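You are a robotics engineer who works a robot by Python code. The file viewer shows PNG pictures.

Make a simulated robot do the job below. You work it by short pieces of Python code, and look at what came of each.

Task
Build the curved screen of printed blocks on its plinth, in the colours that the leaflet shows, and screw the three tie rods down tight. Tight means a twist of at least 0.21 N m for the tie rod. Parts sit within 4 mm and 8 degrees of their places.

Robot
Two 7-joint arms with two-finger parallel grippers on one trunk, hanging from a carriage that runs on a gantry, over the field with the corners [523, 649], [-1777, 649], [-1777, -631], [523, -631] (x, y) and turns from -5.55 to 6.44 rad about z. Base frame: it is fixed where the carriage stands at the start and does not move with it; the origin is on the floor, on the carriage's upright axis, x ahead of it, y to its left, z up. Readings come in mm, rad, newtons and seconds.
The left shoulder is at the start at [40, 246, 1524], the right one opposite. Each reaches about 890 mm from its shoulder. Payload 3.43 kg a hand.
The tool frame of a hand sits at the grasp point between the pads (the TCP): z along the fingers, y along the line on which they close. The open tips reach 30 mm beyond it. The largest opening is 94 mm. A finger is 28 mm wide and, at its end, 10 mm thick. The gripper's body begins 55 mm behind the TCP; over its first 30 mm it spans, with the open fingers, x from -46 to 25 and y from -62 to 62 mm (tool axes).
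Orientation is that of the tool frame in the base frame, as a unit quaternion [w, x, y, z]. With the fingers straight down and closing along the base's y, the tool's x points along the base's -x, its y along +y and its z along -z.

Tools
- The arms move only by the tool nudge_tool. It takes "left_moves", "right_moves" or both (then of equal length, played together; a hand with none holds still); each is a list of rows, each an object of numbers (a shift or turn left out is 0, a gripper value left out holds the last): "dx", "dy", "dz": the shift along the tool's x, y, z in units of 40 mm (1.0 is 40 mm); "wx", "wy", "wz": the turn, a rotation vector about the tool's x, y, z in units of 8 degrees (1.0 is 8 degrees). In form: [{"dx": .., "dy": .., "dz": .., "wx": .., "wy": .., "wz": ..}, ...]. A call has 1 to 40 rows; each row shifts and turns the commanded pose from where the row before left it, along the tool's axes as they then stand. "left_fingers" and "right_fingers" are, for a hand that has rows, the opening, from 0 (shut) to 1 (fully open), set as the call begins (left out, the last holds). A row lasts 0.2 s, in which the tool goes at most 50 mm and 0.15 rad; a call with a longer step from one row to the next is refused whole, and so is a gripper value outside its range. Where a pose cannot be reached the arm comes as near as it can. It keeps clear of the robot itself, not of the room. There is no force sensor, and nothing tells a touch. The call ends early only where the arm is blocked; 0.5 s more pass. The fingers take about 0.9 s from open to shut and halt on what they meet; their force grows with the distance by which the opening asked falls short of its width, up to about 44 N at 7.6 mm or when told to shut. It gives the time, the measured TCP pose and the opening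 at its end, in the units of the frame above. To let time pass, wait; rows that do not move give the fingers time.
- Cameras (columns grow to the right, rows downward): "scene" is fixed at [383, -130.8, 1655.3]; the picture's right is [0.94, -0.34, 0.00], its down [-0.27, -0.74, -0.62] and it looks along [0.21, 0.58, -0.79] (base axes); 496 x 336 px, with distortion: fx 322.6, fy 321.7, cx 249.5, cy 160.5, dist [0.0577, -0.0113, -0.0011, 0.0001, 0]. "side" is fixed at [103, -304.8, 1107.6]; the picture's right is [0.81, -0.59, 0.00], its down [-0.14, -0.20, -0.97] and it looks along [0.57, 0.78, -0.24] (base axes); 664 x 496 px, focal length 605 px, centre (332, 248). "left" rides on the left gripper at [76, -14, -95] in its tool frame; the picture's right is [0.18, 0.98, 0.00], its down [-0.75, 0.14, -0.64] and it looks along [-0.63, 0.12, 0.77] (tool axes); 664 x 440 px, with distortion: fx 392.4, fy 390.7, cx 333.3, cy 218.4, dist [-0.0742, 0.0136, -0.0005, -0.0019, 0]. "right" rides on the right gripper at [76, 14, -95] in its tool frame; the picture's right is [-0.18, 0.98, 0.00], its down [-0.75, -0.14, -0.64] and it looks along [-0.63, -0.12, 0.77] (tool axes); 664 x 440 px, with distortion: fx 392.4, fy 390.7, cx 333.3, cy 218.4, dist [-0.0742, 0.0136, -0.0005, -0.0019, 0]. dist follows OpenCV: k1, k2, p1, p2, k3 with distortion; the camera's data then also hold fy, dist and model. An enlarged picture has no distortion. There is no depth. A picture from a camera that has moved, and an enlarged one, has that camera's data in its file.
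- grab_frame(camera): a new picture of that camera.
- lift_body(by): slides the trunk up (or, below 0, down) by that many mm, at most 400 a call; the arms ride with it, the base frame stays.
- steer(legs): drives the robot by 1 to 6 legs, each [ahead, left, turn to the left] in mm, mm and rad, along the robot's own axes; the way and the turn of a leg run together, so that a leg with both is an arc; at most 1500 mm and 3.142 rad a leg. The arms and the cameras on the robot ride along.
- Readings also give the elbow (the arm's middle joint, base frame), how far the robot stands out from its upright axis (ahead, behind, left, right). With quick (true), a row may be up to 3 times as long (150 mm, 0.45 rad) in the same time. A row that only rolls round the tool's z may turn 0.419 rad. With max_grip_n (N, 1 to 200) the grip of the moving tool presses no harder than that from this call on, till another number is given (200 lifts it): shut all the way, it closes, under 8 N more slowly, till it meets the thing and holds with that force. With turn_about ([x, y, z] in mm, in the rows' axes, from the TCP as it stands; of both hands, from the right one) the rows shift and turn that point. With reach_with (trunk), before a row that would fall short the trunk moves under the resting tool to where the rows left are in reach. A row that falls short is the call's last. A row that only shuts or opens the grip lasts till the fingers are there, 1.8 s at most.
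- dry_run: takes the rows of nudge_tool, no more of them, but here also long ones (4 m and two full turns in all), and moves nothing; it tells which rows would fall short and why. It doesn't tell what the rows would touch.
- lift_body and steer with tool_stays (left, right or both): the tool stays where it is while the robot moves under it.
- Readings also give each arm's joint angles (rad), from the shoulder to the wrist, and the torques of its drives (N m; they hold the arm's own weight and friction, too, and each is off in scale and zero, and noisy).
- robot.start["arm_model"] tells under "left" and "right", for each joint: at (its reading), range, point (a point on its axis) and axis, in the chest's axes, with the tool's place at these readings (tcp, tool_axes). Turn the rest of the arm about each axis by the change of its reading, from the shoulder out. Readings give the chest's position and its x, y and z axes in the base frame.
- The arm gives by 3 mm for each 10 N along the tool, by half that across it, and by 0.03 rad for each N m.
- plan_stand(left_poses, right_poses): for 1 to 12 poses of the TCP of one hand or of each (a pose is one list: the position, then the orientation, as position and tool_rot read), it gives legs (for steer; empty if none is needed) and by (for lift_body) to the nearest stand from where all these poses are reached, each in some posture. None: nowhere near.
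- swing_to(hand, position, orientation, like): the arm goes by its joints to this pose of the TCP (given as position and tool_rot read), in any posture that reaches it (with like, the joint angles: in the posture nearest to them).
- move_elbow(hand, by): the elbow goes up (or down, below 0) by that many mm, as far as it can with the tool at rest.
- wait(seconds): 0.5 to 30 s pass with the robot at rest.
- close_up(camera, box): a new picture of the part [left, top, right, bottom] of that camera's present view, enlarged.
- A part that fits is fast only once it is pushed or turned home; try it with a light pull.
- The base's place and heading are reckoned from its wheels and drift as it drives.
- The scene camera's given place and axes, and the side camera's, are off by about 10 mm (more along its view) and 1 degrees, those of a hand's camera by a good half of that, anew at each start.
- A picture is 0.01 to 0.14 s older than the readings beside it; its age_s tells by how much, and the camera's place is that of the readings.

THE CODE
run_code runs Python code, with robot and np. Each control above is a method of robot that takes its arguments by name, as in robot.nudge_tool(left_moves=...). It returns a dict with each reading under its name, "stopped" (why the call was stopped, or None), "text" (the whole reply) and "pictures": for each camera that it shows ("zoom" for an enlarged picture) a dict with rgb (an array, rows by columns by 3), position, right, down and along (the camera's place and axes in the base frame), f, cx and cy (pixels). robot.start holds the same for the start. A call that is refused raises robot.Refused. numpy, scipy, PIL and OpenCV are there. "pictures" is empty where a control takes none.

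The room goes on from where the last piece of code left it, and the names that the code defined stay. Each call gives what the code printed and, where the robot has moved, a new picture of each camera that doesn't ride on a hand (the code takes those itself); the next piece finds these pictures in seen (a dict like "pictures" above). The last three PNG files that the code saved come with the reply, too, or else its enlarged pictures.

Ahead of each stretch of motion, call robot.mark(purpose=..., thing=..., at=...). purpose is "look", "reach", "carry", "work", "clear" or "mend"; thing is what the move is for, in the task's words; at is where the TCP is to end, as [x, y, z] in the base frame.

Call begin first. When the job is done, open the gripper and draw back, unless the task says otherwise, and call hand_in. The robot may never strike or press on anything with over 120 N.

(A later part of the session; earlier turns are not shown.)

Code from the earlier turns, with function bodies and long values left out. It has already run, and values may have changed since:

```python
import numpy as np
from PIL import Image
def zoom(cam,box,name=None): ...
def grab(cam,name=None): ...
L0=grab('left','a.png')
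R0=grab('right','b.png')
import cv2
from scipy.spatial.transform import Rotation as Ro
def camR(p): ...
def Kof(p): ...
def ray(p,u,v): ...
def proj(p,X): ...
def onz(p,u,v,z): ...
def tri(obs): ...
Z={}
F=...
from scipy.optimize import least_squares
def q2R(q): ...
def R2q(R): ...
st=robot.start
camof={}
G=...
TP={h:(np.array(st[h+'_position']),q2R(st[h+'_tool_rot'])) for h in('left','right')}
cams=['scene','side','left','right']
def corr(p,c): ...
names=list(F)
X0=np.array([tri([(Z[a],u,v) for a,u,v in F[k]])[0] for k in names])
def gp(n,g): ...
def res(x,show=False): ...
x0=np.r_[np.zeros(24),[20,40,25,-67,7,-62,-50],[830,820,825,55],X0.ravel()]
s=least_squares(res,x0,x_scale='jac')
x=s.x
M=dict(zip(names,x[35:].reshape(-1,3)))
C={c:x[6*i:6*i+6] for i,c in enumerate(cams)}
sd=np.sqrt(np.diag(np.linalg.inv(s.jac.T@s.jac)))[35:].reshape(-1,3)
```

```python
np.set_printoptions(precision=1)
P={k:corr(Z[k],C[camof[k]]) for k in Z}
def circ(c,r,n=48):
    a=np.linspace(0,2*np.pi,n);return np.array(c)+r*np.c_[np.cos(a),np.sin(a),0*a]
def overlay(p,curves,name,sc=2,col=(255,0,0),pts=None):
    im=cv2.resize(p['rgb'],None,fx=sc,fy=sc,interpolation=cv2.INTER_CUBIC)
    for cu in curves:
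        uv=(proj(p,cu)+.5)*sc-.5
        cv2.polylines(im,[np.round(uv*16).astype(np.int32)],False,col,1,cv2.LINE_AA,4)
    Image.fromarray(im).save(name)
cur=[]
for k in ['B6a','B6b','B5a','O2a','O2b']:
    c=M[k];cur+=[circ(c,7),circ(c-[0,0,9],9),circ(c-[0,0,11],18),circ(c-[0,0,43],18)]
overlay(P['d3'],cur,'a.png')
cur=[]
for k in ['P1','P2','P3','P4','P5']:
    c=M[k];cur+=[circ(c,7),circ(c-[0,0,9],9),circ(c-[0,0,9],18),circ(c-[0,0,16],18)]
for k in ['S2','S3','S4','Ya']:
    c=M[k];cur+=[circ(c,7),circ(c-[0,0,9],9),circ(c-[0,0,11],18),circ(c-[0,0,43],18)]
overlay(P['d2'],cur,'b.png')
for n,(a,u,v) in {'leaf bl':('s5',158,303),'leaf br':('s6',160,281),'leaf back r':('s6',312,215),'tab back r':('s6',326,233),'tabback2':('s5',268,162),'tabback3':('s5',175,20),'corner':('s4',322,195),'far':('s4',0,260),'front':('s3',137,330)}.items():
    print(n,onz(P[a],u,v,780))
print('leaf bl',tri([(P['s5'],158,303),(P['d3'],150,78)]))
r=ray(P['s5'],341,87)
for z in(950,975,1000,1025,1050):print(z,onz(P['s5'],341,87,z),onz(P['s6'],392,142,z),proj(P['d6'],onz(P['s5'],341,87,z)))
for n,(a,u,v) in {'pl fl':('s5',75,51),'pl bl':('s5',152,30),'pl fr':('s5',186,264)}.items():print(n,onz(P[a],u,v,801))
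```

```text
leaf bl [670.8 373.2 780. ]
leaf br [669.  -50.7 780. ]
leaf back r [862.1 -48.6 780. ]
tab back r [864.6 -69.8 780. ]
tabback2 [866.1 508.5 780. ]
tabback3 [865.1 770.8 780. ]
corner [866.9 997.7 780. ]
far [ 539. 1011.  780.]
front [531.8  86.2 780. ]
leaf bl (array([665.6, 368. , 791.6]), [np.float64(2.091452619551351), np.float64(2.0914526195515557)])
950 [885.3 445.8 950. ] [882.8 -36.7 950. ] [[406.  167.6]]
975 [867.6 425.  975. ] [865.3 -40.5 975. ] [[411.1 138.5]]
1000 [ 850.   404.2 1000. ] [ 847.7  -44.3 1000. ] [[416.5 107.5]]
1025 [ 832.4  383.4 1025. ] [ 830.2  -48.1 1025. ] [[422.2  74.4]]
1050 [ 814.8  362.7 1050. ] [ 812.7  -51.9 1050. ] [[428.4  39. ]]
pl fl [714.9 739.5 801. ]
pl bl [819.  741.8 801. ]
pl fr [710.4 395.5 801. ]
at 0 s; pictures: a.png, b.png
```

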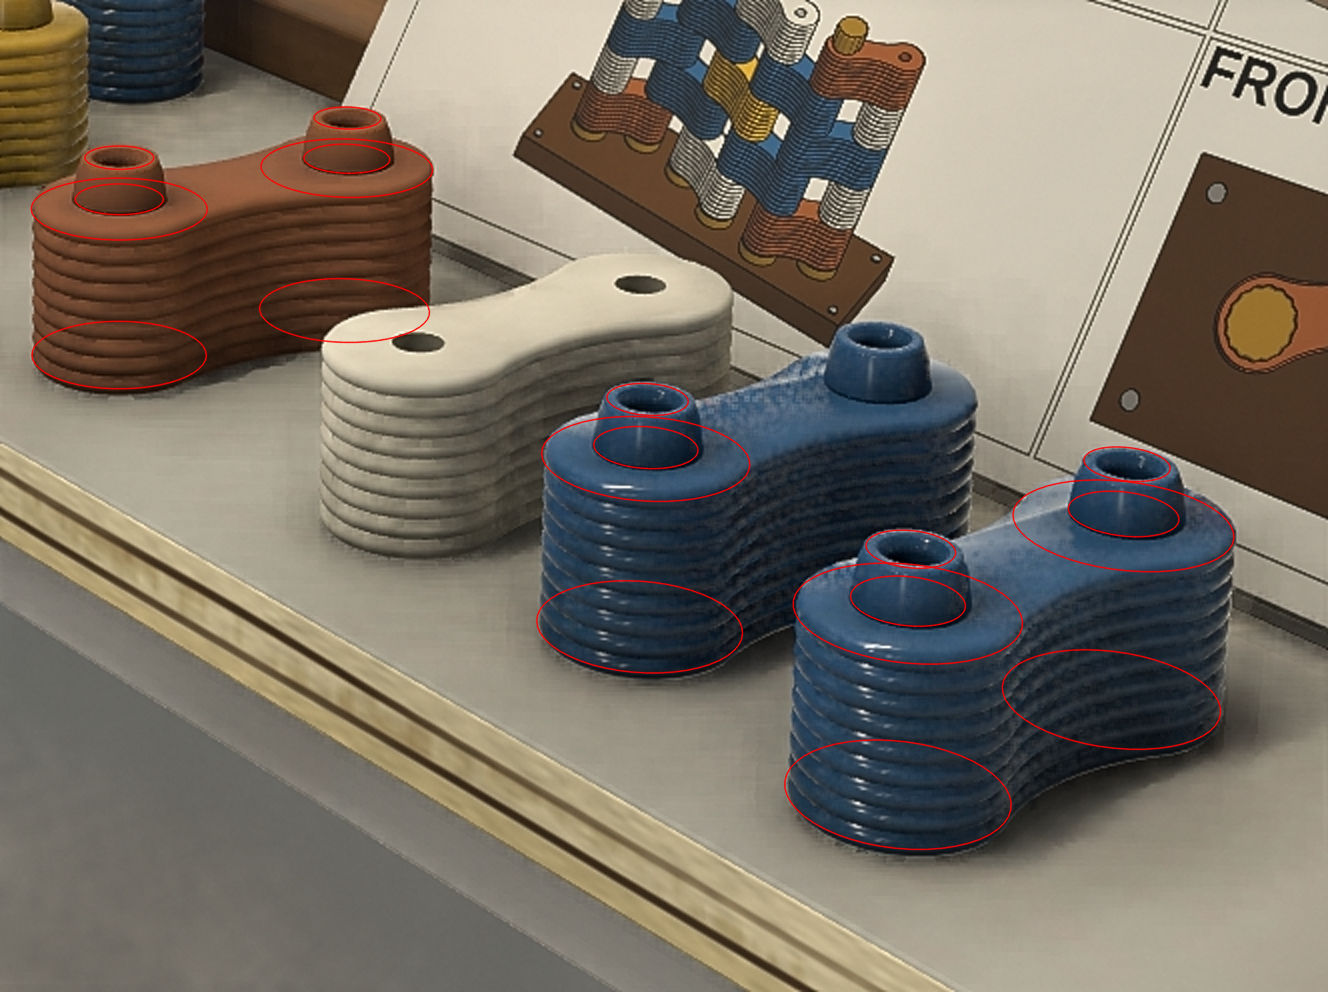

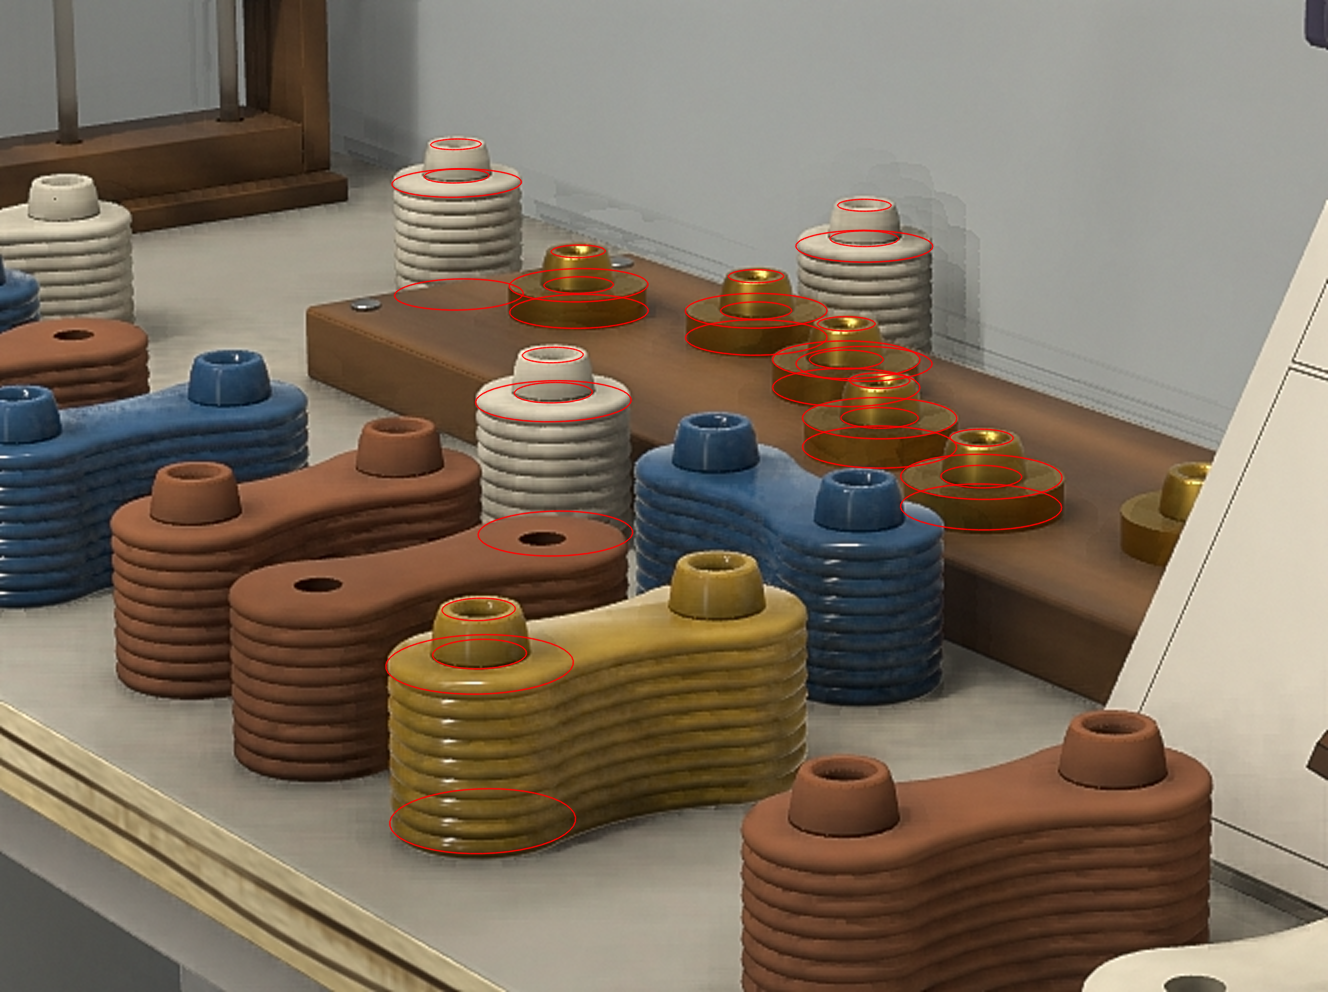

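```python
def vline(o1,o2):
    (p,u,v),(q,u2,v2)=o1,o2
    a=ray(p,u,v)[:2];b=ray(q,u2,v2)[:2]
    t=np.linalg.solve(np.c_[a,-b],q['position'][:2]-p['position'][:2]);return p['position'][:2]+a*t[0]
print('corner',vline((P['s4'],308,40),(P['d1'],409,20)),vline((P['s4'],306,110),(P['d1'],411,150)))
S0=corr(st['pictures']['scene'],C['scene']);D0=corr(st['pictures']['side'],C['side'])
print('post',vline((D0,597,400),(P['R0'],150,175)),vline((D0,597,400),(P['R0'],120,130)))
def ony(p,u,v,y):
    r=ray(p,u,v); return p['position']+r*(y-p['position'][1])/r[1]
for u,v in[(52,133),(5,85),(115,95),(75,52),(418,150),(418,238),(375,60),(190,75)]:
    print((u,v),[TP['left'][1].T@(ony(P['d5'],u,v,y)-TP['left'][0]) for y in(420,440,460)])
AM=st['arm_model']
def fk(h,q,chest=np.zeros(3),allp=False):
    m=AM[h];R=np.eye(3);t=np.zeros(3);pts=[];ax=[]
    for i in range(7):
        p=np.array(m['point'][i]);a=np.array(m['axis'][i]);a=a/np.linalg.norm(a)
        pts.append(R@p+t+chest);ax.append(R@a)
        Ri=Ro.from_rotvec(a*(q[i]-m['at'][i])).as_matrix()
        t=R@(p-Ri@p)+t;R=R@Ri
    pos=R@np.array(m['tcp'])+t+chest;Rt=R@np.array(m['tool_axes']).T
    return (pos,Rt,np.array(pts),np.array(ax)) if allp else (pos,Rt)
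RD=np.diag([-1.,1,-1])
def Ryaw(deg,tilt=0): # yaw about base z from the default; tilt>0 leans the body to the camera side
    return Ro.from_euler('z',deg,degrees=True).as_matrix()@RD@Ro.from_euler('y',-tilt,degrees=True).as_matrix()
def ik(h,pos,R,chest,q0=None):
    rg=np.array(AM[h]['range']);q0=np.array(AM[h]['at'] if q0 is None else q0)
    def f(q):
        p,Rt=fk(h,q,chest);return np.r_[p-pos,200*Ro.from_matrix(Rt@R.T).as_rotvec(),0.5*q[4],.1*q[1]]
    s=least_squares(f,np.clip(q0,rg[:,0]+.02,rg[:,1]-.02),bounds=(rg[:,0]+.01,rg[:,1]-.01));return s.x,np.linalg.norm(s.fun[:6])
print(Ryaw(0,25)[:,2])
np.set_printoptions(precision=2)
ch=np.array([320,560,1420.])
T={'left':[([657,818,818],0,0),([615,955,818],0,0),([795,794,818],0,0),([832,666,818],0,25),([600,626,818],0,0),([600,695,950],0,0),([768,570,846],-118,0),([781,671,1020],-67,0),([808,945,1005],0,0),([808,945,1215],0,0),([744,494,1215],0,0),([781,594,1020],110,0),([781,594,1020],-110,0)],
'right':[([594,98,818],0,0),([601,551,818],0,0),([686,488,818],-90,0),([690,586,818],0,0),([781,671,846],-67,0),([755,469,846],-67,0),([768,570,1020],-118,0),([600,224,950],0,0)]}
for h in T:
    for p,y,t in T[h]:
        q,e=ik(h,np.array(p),Ryaw(y,t),ch);print(h,p,y,q,round(e,1))
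```

```text
corner [ 872.2 1058.5] [ 876.1 1068.6]
post [ 454.3 -118.1] [ 422.6 -134.9]
(52, 133) [array([ 92.4, -33.3, -95.1]), array([ 88.9, -13.3, -96.4]), array([ 85.4,   6.7, -97.7])]
(5, 85) [array([ 105.5,  -33.3, -110.6]), array([ 102.4,  -13.3, -112.3]), array([  99.2,    6.7, -114.1])]
(115, 95) [array([  70.1,  -33.3, -109.1]), array([  65.9,  -13.3, -110.8]), array([  61.8,    6.7, -112.5])]
(75, 52) [array([  81.7,  -33.3, -123. ]), array([  77.8,  -13.4, -125.1]), array([  74. ,    6.6, -127.2])]
(418, 150) [array([-40.4, -33.3, -93.8]), array([-47.6, -13.3, -95.1]), array([-54.8,   6.7, -96.4])]
(418, 238) [array([-37.7, -33.2, -59.8]), array([-44.8, -13.2, -60.1]), array([-52. ,   6.8, -60.4])]
(375, 60) [array([ -26. ,  -33.4, -126.9]), array([ -32.8,  -13.4, -129.1]), array([ -39.6,    6.6, -131.3])]
(190, 75) [array([  43.5,  -33.3, -117.4]), array([  38.6,  -13.3, -119.4]), array([  33.7,    6.7, -121.3])]
[ 0.4  0.  -0.9]
left [657, 818, 818] 0 [-0.26 -0.01  0.04  1.7  -0.   -1.44 -0.04] 0.0
left [615, 955, 818] 0 [-0.23 -0.13  0.51  1.71 -0.   -1.44 -0.53] 0.0
left [795, 794, 818] 0 [ 0.15 -0.   -0.03  1.28 -0.   -1.43  0.03] 0.0
left [832, 666, 818] 0 [ 0.21  0.17 -0.66  1.28  0.   -1.    0.67] 0.0
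left [600, 626, 818] 0 [-0.2   0.15 -0.63  1.7   0.   -1.45  0.64] 0.0
left [600, 695, 950] 0 [-0.34  0.15 -0.41  2.16 -0.   -1.79  0.43] 0.0
left [768, 570, 846] -118 [ 0.22 -0.12 -0.51  1.23 -0.   -1.48 -1.53] 0.0
left [781, 671, 1020] -67 [ 0.19 -0.06 -0.31  1.78  0.   -1.98 -0.86] 0.0
left [808, 945, 1005] 0 [ 0.25  0.08  0.29  1.65 -0.   -1.92 -0.3 ] 0.0
left [808, 945, 1215] 0 [ 0.33  0.1   0.28  2.03 -0.   -2.   -0.3 ] 88.0
left [744, 494, 1215] 0 [ 0.35 -0.27 -0.63  1.91 -0.   -2.    0.68] 81.8
left [781, 594, 1020] 110 [ 0.25 -0.13 -0.45  1.67  0.   -1.96  2.39] 0.0
left [781, 594, 1020] -110 [ 0.25 -0.13 -0.45  1.67  0.   -1.96 -1.45] 0.0
right [594, 98, 818] 0 [-0.15 -0.13  0.73  1.65 -0.   -1.45 -0.74] 0.0
right [601, 551, 818] 0 [-0.1   0.1  -0.77  1.6   0.   -1.46  0.78] 0.0
right [686, 488, 818] -90 [-0.04  0.02 -0.49  1.51  0.   -1.46  2.06] 0.0
right [690, 586, 818] 0 [ 0.1  -0.08 -0.69  1.31 -0.   -1.43  0.69] 0.0
right [781, 671, 846] -67 [ 0.45 -0.35 -0.62  0.77 -0.   -1.33  1.87] 0.0
right [755, 469, 846] -67 [ 0.09 -0.04 -0.37  1.42 -0.   -1.52  1.54] 0.0
right [768, 570, 1020] -118 [ 0.27 -0.16 -0.54  1.63  0.   -1.94  2.62] 0.0
right [600, 224, 950] 0 [-0.38 -0.14  0.33  2.18  0.   -1.78 -0.36] 0.0
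at 0 s; pictures: none, as the robot has not moved
```

```python
def Rof(s): # state: x,y,z,yaw,tilt,roll (deg)
    return Ryaw(s[3],s[4])@Ro.from_euler('x',s[5],degrees=True).as_matrix()
def state_of(pos,R,yaw0=0):
    e=Ro.from_matrix(R@RD.T).as_euler('ZYX',degrees=True)
    s=least_squares(lambda a:Ro.from_matrix(Rof([0,0,0,*a]).T@R).as_rotvec(),[e[0],0,0]).x
    s[0]+=360*round((yaw0-s[0])/360);return np.r_[pos,s]
def S6(w): return np.r_[np.array(w,float),np.zeros(6-len(w))]
def dense(W,rad):
    W=[S6(w) for w in W];out=[W[0]]
    def line(a,b):
        n=max(2,int(max(np.linalg.norm((b-a)[:3]),np.abs((b-a)[3:]).max()*3)));return list(np.linspace(a,b,n+1)[1:])
    for i in range(1,len(W)-1):
        r=rad[i-1] if hasattr(rad,'__len__') else rad
        a,b,c=W[i-1],W[i],W[i+1];la=max(np.linalg.norm((b-a)[:3]),1e-6);lc=max(np.linalg.norm((c-b)[:3]),1e-6)
        p=b+(a-b)*min(.5,r/la);q=b+(c-b)*min(.5,r/lc);out+=line(out[-1],p)
        out+=[(1-t)**2*p+2*t*(1-t)*b+t*t*q for t in np.linspace(0,1,60)[1:]]
    out+=line(out[-1],W[-1]);return np.array(out)
def timing(D,v=44,w=7.8,v0=12,v1=8,acc=14):
    d=np.linalg.norm(np.diff(D[:,:3],axis=0),axis=1);a=np.linalg.norm(np.diff(D[:,3:],axis=0),axis=1)
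    e=np.maximum(d,a*v/w)+1e-9;s=np.cumsum(e)-e/2;L=e.sum()
    sp=np.minimum(v,np.minimum(np.sqrt(v0**2+2*acc*s),np.sqrt(v1**2+1.4*acc*(L-s))))
    return np.r_[0,np.cumsum(e/sp)]
def sample(D,t,n):
    tt=np.linspace(0,t[-1],n+1)[1:];return np.array([np.interp(tt,t,D[:,j]) for j in range(6)]).T
def torows(s0,S):
    rows=[];p=s0[:3];R=Rof(s0)
    for s in S:
        R2=Rof(s);d=R.T@(s[:3]-p)/40;w=np.degrees(Ro.from_matrix(R.T@R2).as_rotvec())/8
        rows.append(dict(zip(['dx','dy','dz','wx','wy','wz'],[round(float(z),6) for z in np.r_[d,w]])));p=s[:3];R=R2
    return rows
CMD={h:state_of(*TP[h]) for h in TP}
CMD['left']=np.array([330.6,453.3,1053,0,0,0.]);CMD['right']=np.array([390,35.4,1057.7,0,0,0.])
LOG=[];last=st
def meas(h,r=None):
    r=r or last;return state_of(np.array(r[h+'_position']),q2R(r[h+'_tool_rot']),CMD[h][3])
def report(hs=('left','right')):
    with np.printoptions(precision=2):
        for h in hs:print(' ',h,'at',meas(h),'err',meas(h)-CMD[h],'w',last[h+'_width'],'tq',np.array(last[h+'_joint torques']))
        print('  t',last['clock'],'chest',last['chest position'],'stopped',last['stopped'])
def go(left=None,right=None,lf=None,rf=None,rad=35,dry=False,quiet=False,extra={},hold=0,**kw):
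    global last
    W={h:w for h,w in(('left',left),('right',right)) if w is not None}
    D={h:dense([CMD[h]]+list(W[h]),rad) for h in W};T={h:timing(D[h],**kw) for h in W}
    n=max(1,max(int(np.ceil(T[h][-1])) for h in W));args={}
    for h in W:
        args[h+'_moves']=torows(CMD[h],sample(D[h],T[h],n))+[{'dx':0}]*hold
    if dry:
        print(n,'rows:',robot.dry_run(**args)['text']);return
    if lf is not None:args['left_fingers']=min(1,lf/94)
    if rf is not None:args['right_fingers']=min(1,rf/94)
    last=robot.nudge_tool(**args,**extra)
    for h in W:CMD[h]=S6(W[h][-1])
    LOG.append((dict((h,CMD[h].copy()) for h in CMD),{k:v for k,v in last.items() if k!='pictures'}))
    if not quiet or last['stopped']:print(n,'rows');report(list(W))
    return last
def blk(n):
    if n+'a' in M:
        a,b=M[n+'a'],M[n+'b'];d=b-a;return np.r_[(a+b)[:2]/2,np.degrees(np.arctan2(d[1],d[0]))]
    return np.r_[M[n][:2],0]
print(blk('W'),blk('O2'))
WL=[[307.6,258.4,1000,-5.5]];WR=[[285,-70,1030,-4],[252,-244.5,1000,-9.5]]
go(WL,WR,dry=True,rad=80)
```

```text
[657.59 818.38  -5.55] [601.82 315.46  -9.54]
10 rows: every row is in reach
at 0 s; pictures: scene, side
```

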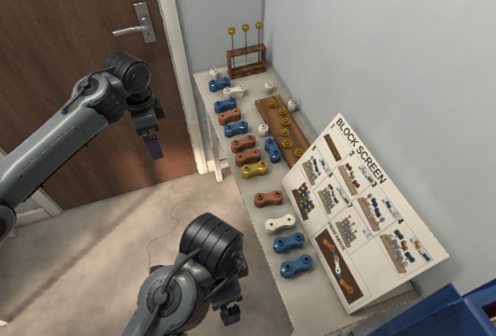

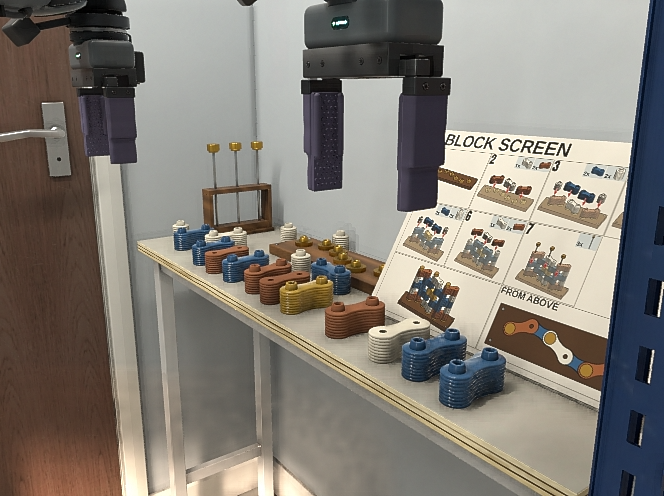

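```python
robot.mark(purpose='reach',thing='white block and orange block for the first layer',at=[657.6,818.4,915])
go(WL,WR,lf=48,rf=48,rad=80)
print(last['text']);print(last['pictures'].keys())
Z['L1']=grab('left','a.png');Z['R1']=grab('right','b.png')
Z['d7']=zoom('side',[0,60,260,255],'c.png')
ST1=dict(last)
```

```text
10 rows
  left at [305.6  257.3  999.1   -5.62  -0.13  -0.34] err [-2.   -1.1  -0.9  -0.12 -0.13 -0.34] w 48.4 tq [ 2.63 -0.31  0.95  9.13 -0.19  0.08 -0.13]
  right at [ 252.6  -243.5   999.3    -9.18    0.      0.  ] err [ 0.6   1.   -0.7   0.32  0.    0.  ] w 47.6 tq [ 0.48  0.13 -0.28  8.73  0.15 -0.03  0.06]
  t 2.4 chest [0.4, -1.1, 1524.1] stopped None
clock: 2.4
left_position: [305.6, 257.3, 999.1]
left_tool_rot: [-0.001, 0.049, 0.999, 0.003]
left_width: 48.4
left_joint angles: [-0.375, -0.014, 0.044, 2.011, -0.035, -1.635, -0.11]
left_joint torques: [2.63, -0.31, 0.95, 9.13, -0.19, 0.08, -0.13]
left_elbow: [-54.9, 242.9, 1195.5]
right_position: [252.6, -243.5, 999.3]
right_tool_rot: [0.0, 0.08, 0.997, 0.0]
right_width: 47.6
right_joint angles: [-0.545, 0.028, -0.044, 2.124, 0.101, -1.578, 0.113]
right_joint torques: [0.48, 0.13, -0.28, 8.73, 0.15, -0.03, 0.06]
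right_elbow: [-108.6, -255.5, 1218.7]
left joints allow a turn about the tool's z of: [2.269, -4.014]
right joints allow a turn about the tool's z of: [3.665, -2.618]
trunk travel left (down, up): [-677.0, 104.0]
robot x, y, heading: [-1.1, -0.9, -0.002]
stands out: [354.0, 173.0, 308.0, 307.0]
chest position: [0.4, -1.1, 1524.1]
chest axes: [[1.0, 0.0, -0.0001], [0.0, 1.0, 0.0], [0.0001, 0.0, 1.0]]
dict_keys([])
at 2 s; pictures: scene, side, a.png, b.png, c.png
```

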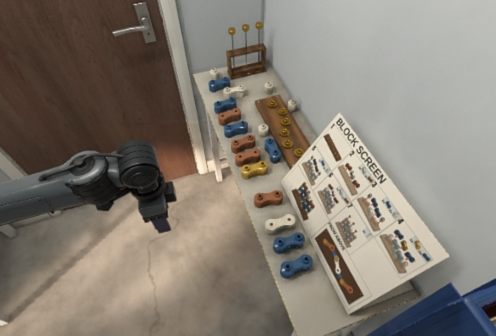

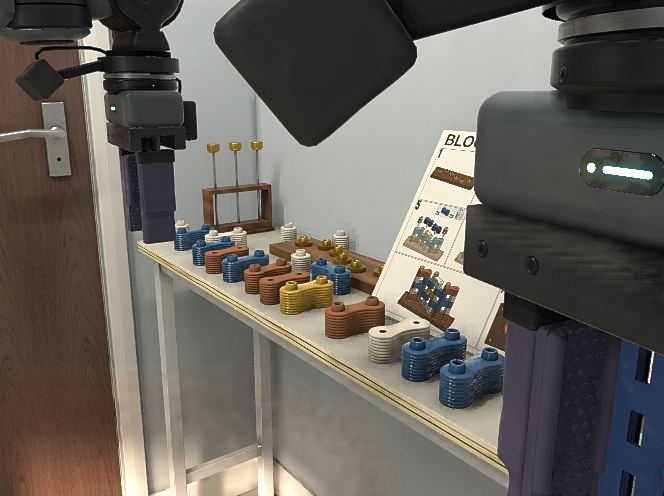

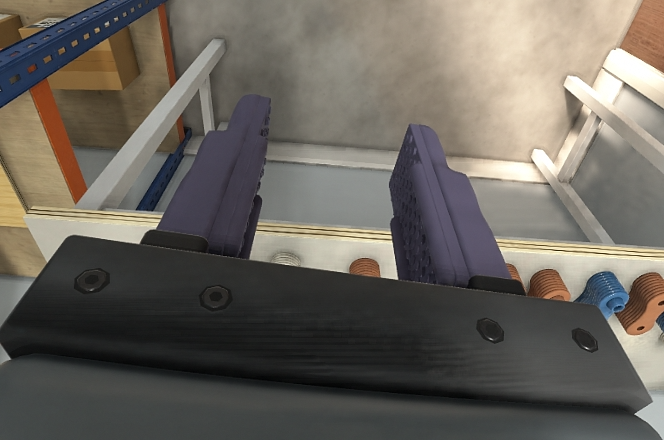

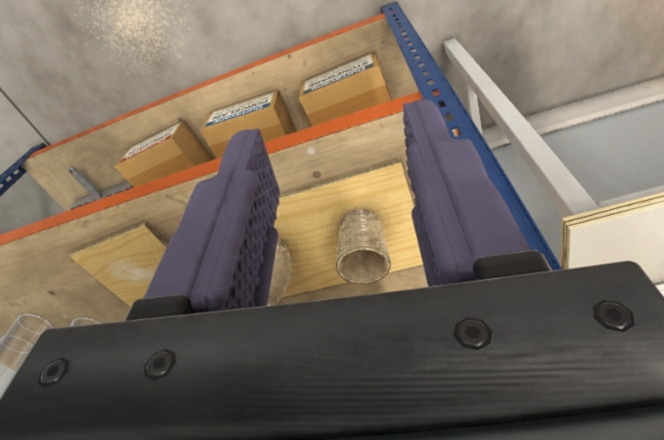

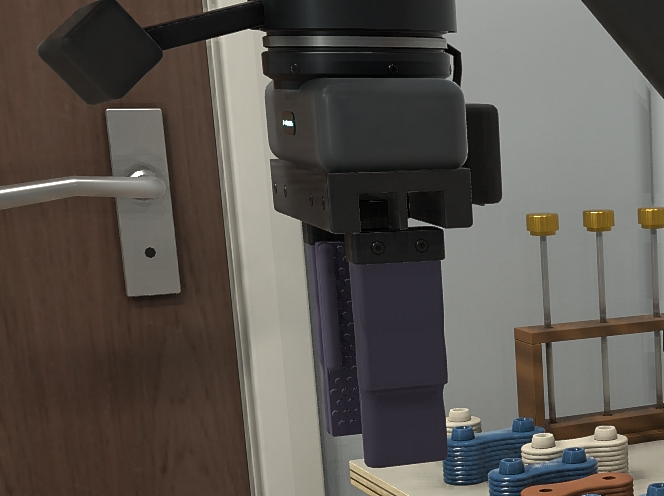

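```python
Z['s9']=zoom('scene',[120,170,200,240])
last=robot.steer(legs=[[70,240,0],[280,320,0]])
print(last['text'])
Z['L2']=grab('left','a.png');Z['R2']=grab('right','b.png')
ST2=dict(last)
```

```text
clock: 6.3
left_position: [655.8, 821.2, 999.0]
left_tool_rot: [-0.001, 0.049, 0.999, 0.002]
left_width: 48.4
left_joint angles: [-0.375, -0.019, 0.049, 2.011, -0.035, -1.637, -0.115]
left_joint torques: [2.73, -0.68, 0.3, 9.11, -0.1, -0.06, -0.1]
left_elbow: [292.0, 802.2, 1197.1]
right_position: [602.4, 319.1, 998.7]
right_tool_rot: [0.001, 0.08, 0.997, -0.001]
right_width: 47.6
right_joint angles: [-0.543, 0.035, -0.051, 2.124, 0.103, -1.58, 0.122]
right_joint torques: [-0.34, 0.27, 0.34, 9.17, 0.14, -0.1, -0.03]
right_elbow: [241.9, 304.4, 1219.9]
trunk travel left (down, up): [-677.0, 104.0]
robot x, y, heading: [347.9, 562.2, 0.001]
stands out: [355.0, 172.0, 309.0, 308.0]
chest position: [349.2, 561.9, 1523.7]
chest axes: [[1.0, 0.0024, 0.0005], [-0.0024, 1.0, 0.0007], [-0.0005, -0.0007, 1.0]]
at 6 s; pictures: scene, side, a.png, b.png
```

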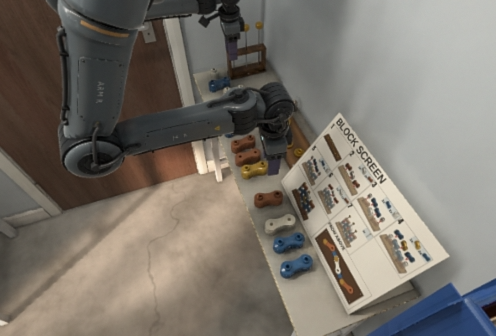

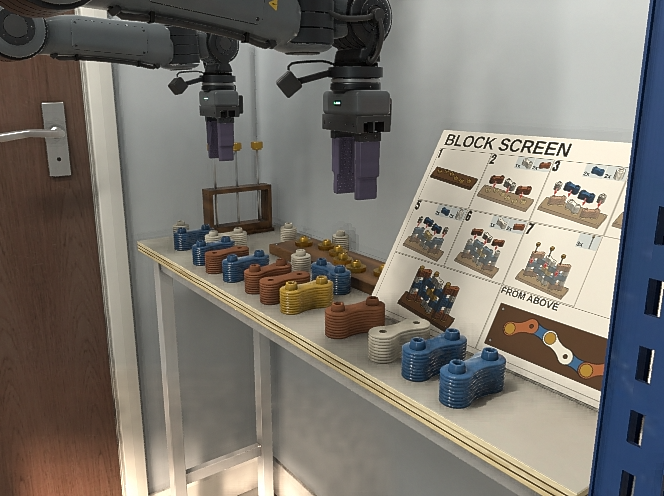

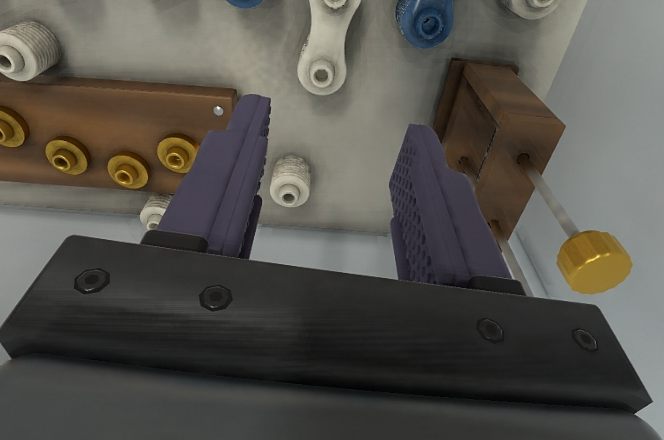

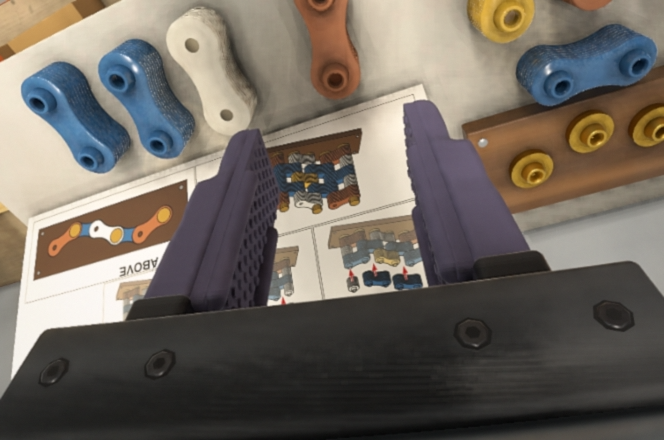

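```python
CMD['left']=meas('left');CMD['right']=meas('right')
SIZE={'scene':(496,336),'side':(664,496),'left':(664,440),'right':(664,440)}
def zoom_at(cam,raw,X,half=22):
    pc=corr(raw,C[cam]);uv=proj(pc,X)[0];d=(np.array(X)-pc['position'])@pc['along']
    Wd,H=SIZE[cam]
    if d<20 or not(4<uv[0]<Wd-4 and 4<uv[1]<H-4):return None
    hh=max(half*raw['f']/d,H/12);hw=hh*Wd/H
    b=[max(0,uv[0]-hw),max(0,uv[1]-hh),min(Wd,uv[0]+hw),min(H,uv[1]+hh)]
    return zoom(cam,[int(round(z)) for z in b])
def rect(pc,X,half=22,s=5,R=np.eye(3)):
    n=int(2*half*s)+1;g=np.linspace(-half,half,n);a,b=np.meshgrid(g,g)
    Q=np.array(X)+np.c_[-b.ravel(),-a.ravel(),0*a.ravel()]@R.T   # up = +x, left = +y
    uv=proj(pc,Q).astype(np.float32).reshape(n,n,2)
    return cv2.remap(pc['rgb'],uv[...,0],uv[...,1],cv2.INTER_CUBIC)
def montage(ims,name,cols=6):
    h,w=ims[0].shape[:2];rows=-(-len(ims)//cols);out=np.zeros((rows*h,min(cols,len(ims))*w,3),np.uint8)
    for i,im in enumerate(ims):out[i//cols*h:i//cols*h+h,i%cols*w:i%cols*w+w]=im
    Image.fromarray(out).save(name)
ims=[];PZ={}
for cam,key,ns in[('left','L2',['S2','P3','P2','P1','S3','Wb','B1b','S4']),('right','R2',['B6a','B6b','B5a','B5b','WCa','WCb','O2b','Yb','B4a','B4b','P6','P5','P4'])]:
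    for n in ns:
        p=zoom_at(cam,Z[key],M[n])
        if p is None:continue
        PZ[key,n]=p;im=rect(corr(p,C[cam]),M[n]).copy()
        cv2.drawMarker(im,(110,110),(255,0,0),cv2.MARKER_CROSS,10);cv2.putText(im,key+n,(3,14),0,.5,(255,0,0));ims.append(im)
montage(ims,'a.png')
```

```text
at 6 s; pictures: a.png
```

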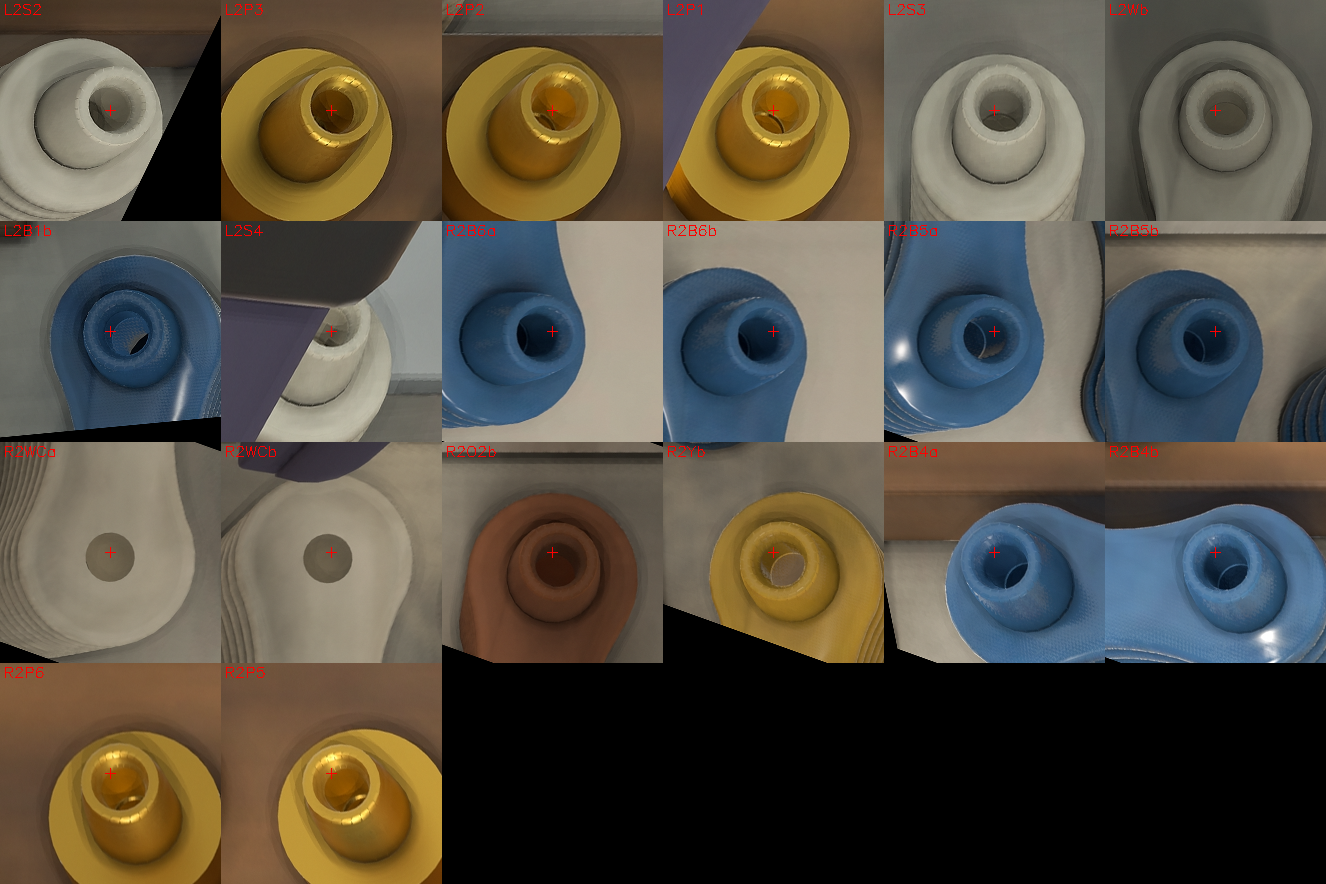

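```python
from scipy.ndimage import map_coordinates,gaussian_filter
# circles: radius, dz, side (0 all, 1 far from the camera, -1 near), weight
MOD={'stud':[(9.25,-9,-1,1.2),(7.5,-.8,1,1),(5.0,-.7,1,.4),(5.2,-.3,-1,.7),(17.8,-10.8,1,.5)],
     'post':[(17.5,-9,1,1),(9.25,-9,-1,.7),(7.6,0,0,1),(5.7,0,0,.7)],
     'cap':[(5,0,0,2),(17.8,-1.8,1,.4)]}
def kind(n): return 'post' if n[0]=='P' else 'cap' if n[1:2]=='C' else 'stud'
def fitc(pc,X,k,srch=5,R=np.eye(3),half=30,s=6):
    X=np.array(X,float);im=rect(pc,X,half,s,R);f=np.log(im.astype(float)+25)
    gy=np.stack([gaussian_filter(f[...,c],1.3,order=(1,0)) for c in range(3)],-1);gx=np.stack([gaussian_filter(f[...,c],1.3,order=(0,1)) for c in range(3)],-1)
    cam=R.T@(pc['position']-X);a0=np.arctan2(cam[1],cam[0]);obl=np.linalg.norm(cam[:2])/cam[2]
    pts=[];nr=[];ws=[]
    for r,dz,side,w in MOD[k]:
        a=np.linspace(-np.pi,np.pi,72,endpoint=False)
        if side==1:a=a[np.abs(a)>np.pi*(.45 if obl>.2 else .2)]
        if side==-1:a=a[np.abs(a)<np.pi*(.55 if obl>.2 else .8)]
        a=a+a0;q=np.c_[r*np.cos(a),r*np.sin(a)];t=cam[2]/(cam[2]-dz);q=cam[:2]+(q-cam[:2])*t
        pts.append(q);nr.append(np.c_[np.cos(a),np.sin(a)]);ws.append(np.full(len(a),w))
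    pts=np.vstack(pts);nr=np.vstack(nr);ws=np.concatenate(ws)
    def sc(o):
        q=pts[None]+o[:,None];co=[(half-q[...,0])*s,(half-q[...,1])*s];t=0
        for c in range(3):
            t=t+(map_coordinates(gy[...,c],co,order=1)*nr[:,0]+map_coordinates(gx[...,c],co,order=1)*nr[:,1])**2
        return (t**.3*ws).sum(1)/ws.sum()
    g=np.arange(-srch,srch+.01,.25);o=np.array([(a,b) for a in g for b in g]);v=sc(o);b=o[v.argmax()];q=v.max()/np.median(v)
    g=np.arange(-.3,.31,.05);o=b+np.array([(a,c) for a in g for c in g]);b=o[sc(o).argmax()]
    vis=im.copy()
    for z in (pts+b)[::2]:vis[int(round((half-z[0])*s)):,int(round((half-z[1])*s)):][:1,:1]=(255,0,0)
    m=(half-20)*s;return X+R@np.r_[b,0],q,np.ascontiguousarray(vis[m:-m,m:-m])
ims=[];FIT={}
for (key,n),p in PZ.items():
    cam={'L':'left','R':'right'}[key[0]];pc=corr(p,C[cam]);X,q,vis=fitc(pc,M[n],kind(n));FIT[key,n]=(X,q)
    cv2.putText(vis,'%s %s %.1f'%(key,n,q),(3,14),0,.5,(255,0,0));ims.append(vis);print(key,n,X-M[n],round(q,2))
montage(ims,'a.png')
```

```text
L2 S2 [ 1.1 -0.8  0. ] 2.47
L2 P3 [ 1.15 -1.65  0.  ] 2.18
L2 P2 [ 1.9  -1.55  0.  ] 2.09
L2 P1 [ 1.25 -1.6   0.  ] 2.1
L2 S3 [ 0.95 -1.1   0.  ] 2.25
L2 Wb [ 0.8 -1.8  0. ] 2.11
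L2 B1b [ 0.1  -1.95  0.  ] 1.72
L2 S4 [ 2.25 -0.6   0.  ] 1.97
R2 B6a [-0.65  1.75  0.  ] 2.46
R2 B6b [-1.    1.65  0.  ] 2.34
R2 B5a [-0.95  0.85  0.  ] 1.88
R2 B5b [-1.25  1.05  0.  ] 1.97
R2 WCa [-0.95  0.1   0.  ] 6.86
R2 WCb [-1.2   0.75  0.  ] 7.09
R2 O2b [-1.4 -1.2  0. ] 1.91
R2 Yb [-1.5  -0.75  0.  ] 1.77
R2 B4a [-1.8 -1.4  0. ] 2.08
R2 B4b [-2.1  -1.55  0.  ] 1.98
R2 P6 [-1.45 -1.85  0.  ] 2.16
R2 P5 [-1.75 -1.95  0.  ] 2.26
at 6 s; pictures: a.png
```

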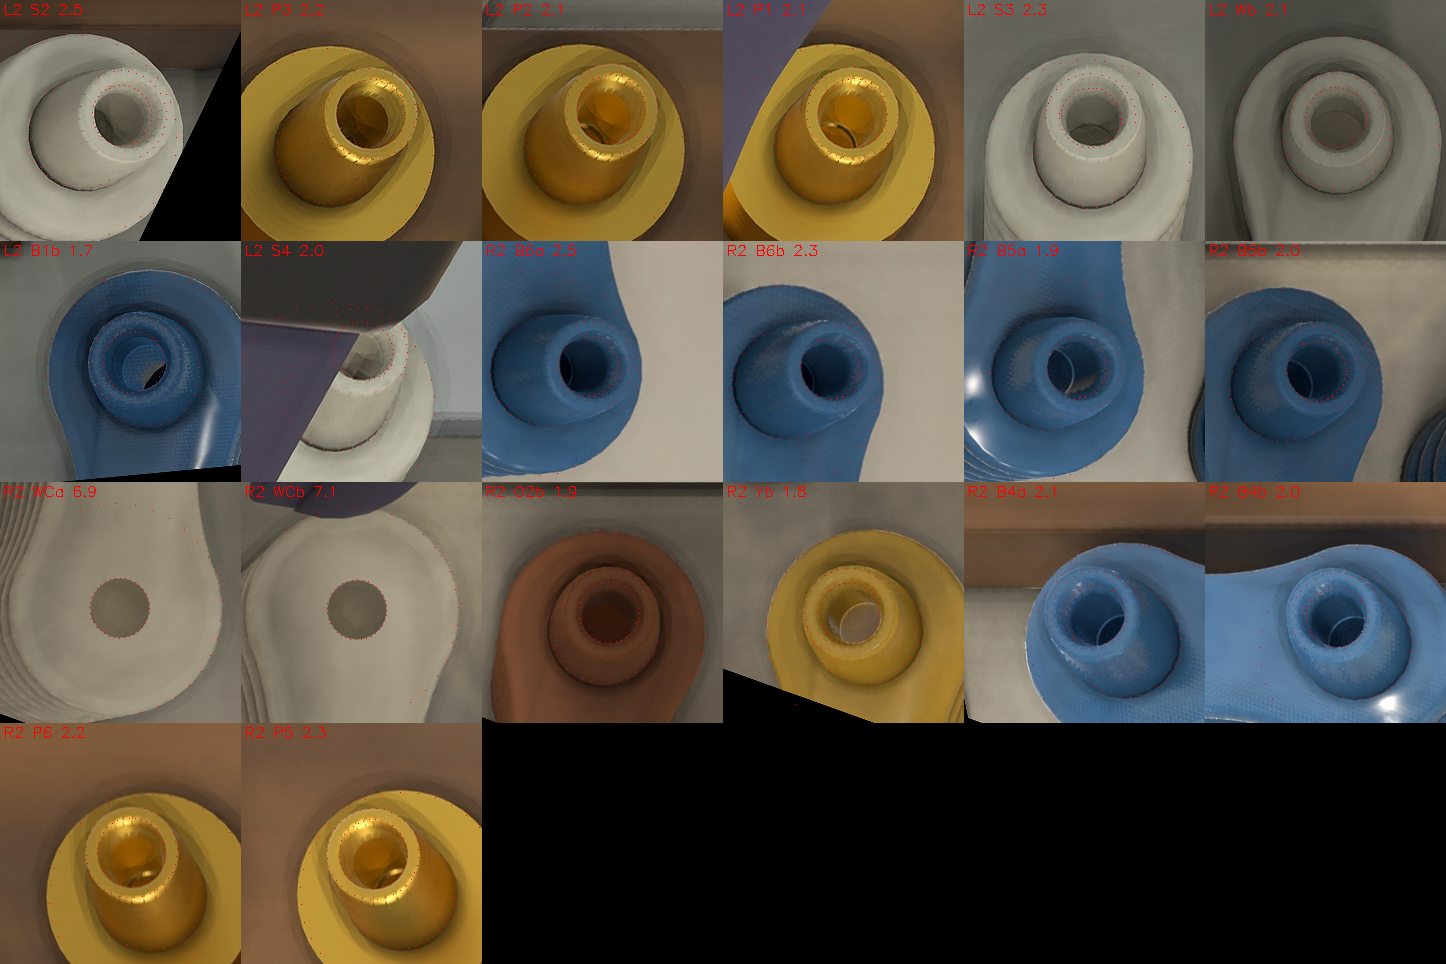

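```python
for h,ks in(('left',['L0','L1','L2']),('right',['R0','R1','R2'])):
    for k,r in zip(ks,[st,ST1,ST2]):
        Rt=q2R(r[h+'_tool_rot']);print(k,Rt.T@(Z[k]['position']-r[h+'_position']),np.degrees(Ro.from_matrix(camR(Z[k])@Rt).as_rotvec()))
print(Z['L2']['position'],PZ['L2','P3']['position'],PZ['L2','P3']['along'],Z['L2']['along'])
Z['d8']=zoom('side',[160,50,300,165],'a.png')
Z['d9']=zoom('side',[270,60,440,205],'b.png')
Z['s10']=zoom('scene',[230,90,330,180],'c.png')
```

```text
L0 [ 76.7  -13.69 -94.07] [ 33.26  27.46 -75.99]
L1 [ 74.83 -13.2  -95.61] [ 33.06  27.71 -75.92]
L2 [ 76.64 -15.38 -96.19] [ 33.23  27.58 -75.82]
R0 [ 75.36  13.95 -96.05] [ 29.07  35.06 -96.19]
R1 [ 76.45  12.98 -94.8 ] [ 28.89  34.97 -96.18]
R2 [ 76.47  12.97 -95.49] [ 28.78  34.89 -96.17]
[ 578.2  813.  1095.3] [ 578.2  813.  1095.3] [ 0.64  0.06 -0.77] [ 0.64  0.06 -0.77]
at 6 s; pictures: a.png, b.png, c.png
```

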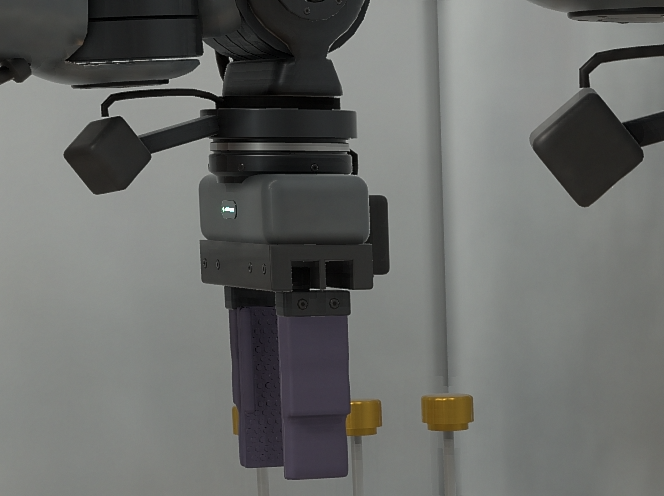

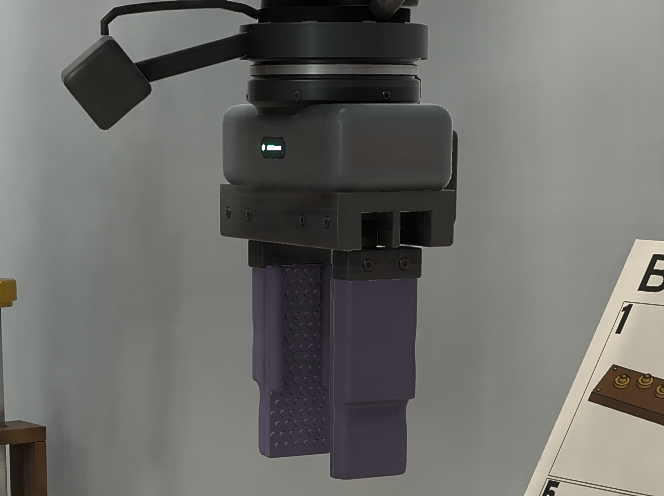

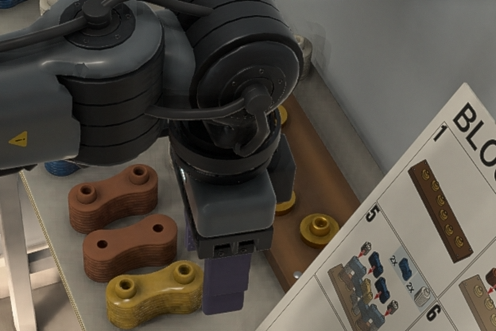

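```python
from scipy.sparse import lil_matrix
MP={'left':np.array([76,-14,-95.]),'right':np.array([76,14,-95.])};MR={}
for h,ks in(('left',['L0','L1','L2']),('right',['R0','R1','R2'])):
    MR[h]=Ro.from_matrix([camR(Z[k])@q2R(r[h+'_tool_rot']) for k,r in zip(ks,[st,ST1,ST2])]).mean().as_matrix()
def toolpose(h,r,raw):
    R1=q2R(r[h+'_tool_rot']);R2=camR(raw).T@MR[h];R=Ro.from_matrix([R1,R2]).mean().as_matrix()
    return (np.array(r[h+'_position'])+raw['position']-R2@MP[h])/2,R
STOP={};OBS=[];GOBS=[]
for h,ks in(('left',['L0','L1','L2']),('right',['R0','R1','R2'])):
    for i,(k,r) in enumerate(zip(ks,[st,ST1,ST2])):STOP[k]=dict(h=h,T=toolpose(h,r,Z[k]),ep=int(i==2),w=r[h+'_width'])
def nrm(p,u,v):
    r=camR(p)@ray(p,u,v);return r[:2]/r[2]
def vw(k): return {'s':'scene','d':'side','l':'L0','r':'R0'}.get(k[0],k)
for n,o in F.items():
    for a,u,v in o:OBS.append((vw(a),n,nrm(Z[a],u,v),1.2/Z[a]['f']))
for (key,n),(X,q) in FIT.items():
    if n=='S4':continue
    pc=corr(PZ[key,n],C[STOP[key]['h']]);c=camR(pc)@(X-pc['position']);OBS.append((key,n,c[:2]/c[2],.25/c[2]))
for n,h,o in G:
    for a,u,v in o:GOBS.append((vw(a),h[0].upper()+'0',n,nrm(Z[a],u,v),1.2/Z[a]['f']))
for a,stp,o in[('d7','L1',{'f1':(377,247),'f2':(422,245),'g1':(276,189),'g2':(285,192),'g3':(311,199),'g4':(323,202)}),
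  ('d8','L2',{'f1':(303,304),'f2':(334,303),'g1':(205,263),'g2':(217,264),'g3':(250,268),'g4':(264,269)}),
  ('d9','R2',{'f1':(368,265),'f2':(404,264),'g1':(228,213),'g2':(248,215),'g3':(302,220),'g4':(327,222)})]:
    for n,(u,v) in o.items():GOBS.append(('side',stp,n,nrm(Z[a],u,v),1.2/Z[a]['f']))
FIX={c:(st['pictures'][c]['position'],camR(st['pictures'][c])) for c in('scene','side')}
GP=np.array([24.45,39.29,21.54,-64.45,7.52,-15.45,-48.84]);GL=np.array([780.,808,54.]);EP=np.zeros(3);DS={}
ZC={} # height of a point over the table (0) or over the plinth's discs (1)
for n in M:
    if n[0]=='P':ZC[n]=(1,9)
    elif n[1:2]=='C':ZC[n]=(0,36)
    elif n[0] in 'SBWOY':ZC[n]=(0,45)
PAIR=[(n,n[:-1]+'b') for n in M if n[-1]=='a']+[('P%d'%i,'P%d'%(i+1)) for i in range(1,6)]
def stopT(k,d,ep):
    p,R=STOP[k]['T'];p=p+d[3:];R=Ro.from_rotvec(d[:3]).as_matrix()@R
    if STOP[k]['ep']==0:
        Rz=Ro.from_euler('z',ep[2]).as_matrix();p=Rz@p+[ep[0],ep[1],0];R=Rz@R
    return p,R
def camT(c,T=None,cc=None):
    cc=C[c] if cc is None else cc
    p,R=FIX[c] if T is None else (T[0]+T[1]@MP[c],MR[c]@T[1].T)
    return p+R.T@cc[3:],Ro.from_rotvec(cc[:3]).as_matrix()@R
def solve(show=True):
    global GP,GL,EP,SD
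    ns=list(M);ix={n:i for i,n in enumerate(ns)};ks=list(STOP);vs=['scene','side']+ks;vi={v:i for i,v in enumerate(vs)}
    ov=np.array([vi[o[0]] for o in OBS]);op=np.array([ix[o[1]] for o in OBS]);ou=np.array([o[2] for o in OBS]);os_=np.array([o[3] for o in OBS])
    n0=37+6*len(ks)
    def res(x):
        Cc=dict(zip(cams,x[:24].reshape(4,6)));g=x[24:31];gl=x[31:34];ep=x[34:37];d=x[37:n0].reshape(-1,6);X=x[n0:].reshape(-1,3)
        T={k:stopT(k,d[i],ep) for i,k in enumerate(ks)}
        V=[camT(c,None,Cc[c]) for c in vs[:2]]+[camT(STOP[k]['h'],T[k],Cc[STOP[k]['h']]) for k in ks]
        Vp=np.array([v[0] for v in V]);VR=np.array([v[1] for v in V])
        c=np.einsum('nij,nj->ni',VR[ov],X[op]-Vp[ov]);r=[((c[:,:2]/c[:,2:]-ou)/os_[:,None]).ravel()]
        for v,k,n,u,s in GOBS:
            a=np.array(gp(n,g),float)
            if n[0]=='f':a[1]-=STOP[k]['w']/2
            c=VR[vi[v]]@(T[k][0]+T[k][1]@a-Vp[vi[v]]);r.append((c[:2]/c[2]-u)/s)
        r.append([(X[ix[n],2]-gl[b]-z)/(.1 if z<46 and n in names else .3) for n,(b,z) in ZC.items()])
        r.append([(np.linalg.norm(X[ix[a]]-X[ix[b]])-gl[2])/.1 for a,b in PAIR])
        r.append((x[:24].reshape(4,6)/np.outer([1,1,.6,.6],[.012]*3+[8]*3)).ravel())
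        r.append([(g[5]+15.4)/1,(g[6]+49)/3,ep[0]/4,ep[1]/4,ep[2]/.005]);r.append((d/([.0012]*3+[.4]*3)).ravel())
        r.append((X-X00).ravel()/30)
        return np.concatenate(r)
    X00=np.array([M[n] for n in ns])
    x0=np.concatenate([C[c] for c in cams]+[GP,GL,EP]+[DS.get(k,np.zeros(6)) for k in ks]+[X00.ravel()])
    s=least_squares(res,x0,x_scale='jac',loss='soft_l1',f_scale=2,max_nfev=12);x=s.x
    for i,c in enumerate(cams):C[c]=x[6*i:6*i+6]
    GP,GL,EP=x[24:31],x[31:34],x[34:37]
    for i,k in enumerate(ks):DS[k]=x[37+6*i:43+6*i]
    for n,X in zip(ns,x[n0:].reshape(-1,3)):M[n]=X
    sd=np.sqrt(np.diag(np.linalg.inv(s.jac.T@s.jac)));SD=dict(zip(ns,sd[n0:].reshape(-1,3)))
    if show:
      with np.printoptions(precision=2):
        print('cost',round(s.cost,1),'obs',len(OBS),'levels',GL,'ep',EP,'grip',GP)
        for i,c in enumerate(cams):print(' ',c,np.degrees(C[c][:3]),C[c][3:],'sd',sd[6*i+3:6*i+6])
        e=s.fun[:2*len(OBS)].reshape(-1,2);print('  outliers',[(o[0],o[1],z.round(1)) for o,z in zip(OBS,e) if np.abs(z).max()>2.5])
solve()
for n in['Wa','Wb','O2a','O2b','S4']+['P%d'%i for i in range(1,7)]:print(n,M[n],SD[n])
```

```text
cost 39.9 obs 119 levels [780.02 807.98  53.91] ep [-0.04  0.26 -0.  ] grip [ 24.39  39.52  21.66 -64.49   7.53 -15.71 -48.92]
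  scene [ 0.76  0.4  -0.45] [  6.02   7.01 -12.19] sd [2.08 2.08 2.25]
  side [ 0.53 -0.01 -0.06] [4.3  2.01 9.66] sd [1.3  2.01 1.74]
  left [0.44 0.05 0.34] [ 0.11  6.05 -1.81] sd [0.18 1.32 1.58]
  right [-0.15 -0.26  0.05] [-1.03  3.58  5.5 ] sd [0.19 1.33 1.57]
  outliers [('side', 'P6', array([3.5, 0.2]))]
Wa [630.82 820.97 825.02] [0.7  1.36 2.05]
Wb [684.41 815.11 825.04] [0.7  0.6  2.05]
O2a [575.27 320.27 825.01] [0.68 0.88 2.05]
O2b [628.23 310.16 825.04] [0.64 0.56 2.05]
S4 [840.77 666.15 825.03] [1.47 1.61 2.05]
P1 [770.27 695.77 817.  ] [0.74 0.64 2.08]
P2 [792.1  646.49 816.97] [0.78 0.65 2.08]
P3 [780.62 593.82 816.97] [0.76 0.65 2.08]
P4 [755.06 546.35 816.97] [0.79 0.65 2.08]
P5 [744.11 493.55 816.97] [0.71 0.64 2.08]
P6 [765.78 444.17 816.99] [0.77 0.7  2.08]
at 6 s; pictures: none, as the robot has not moved
```

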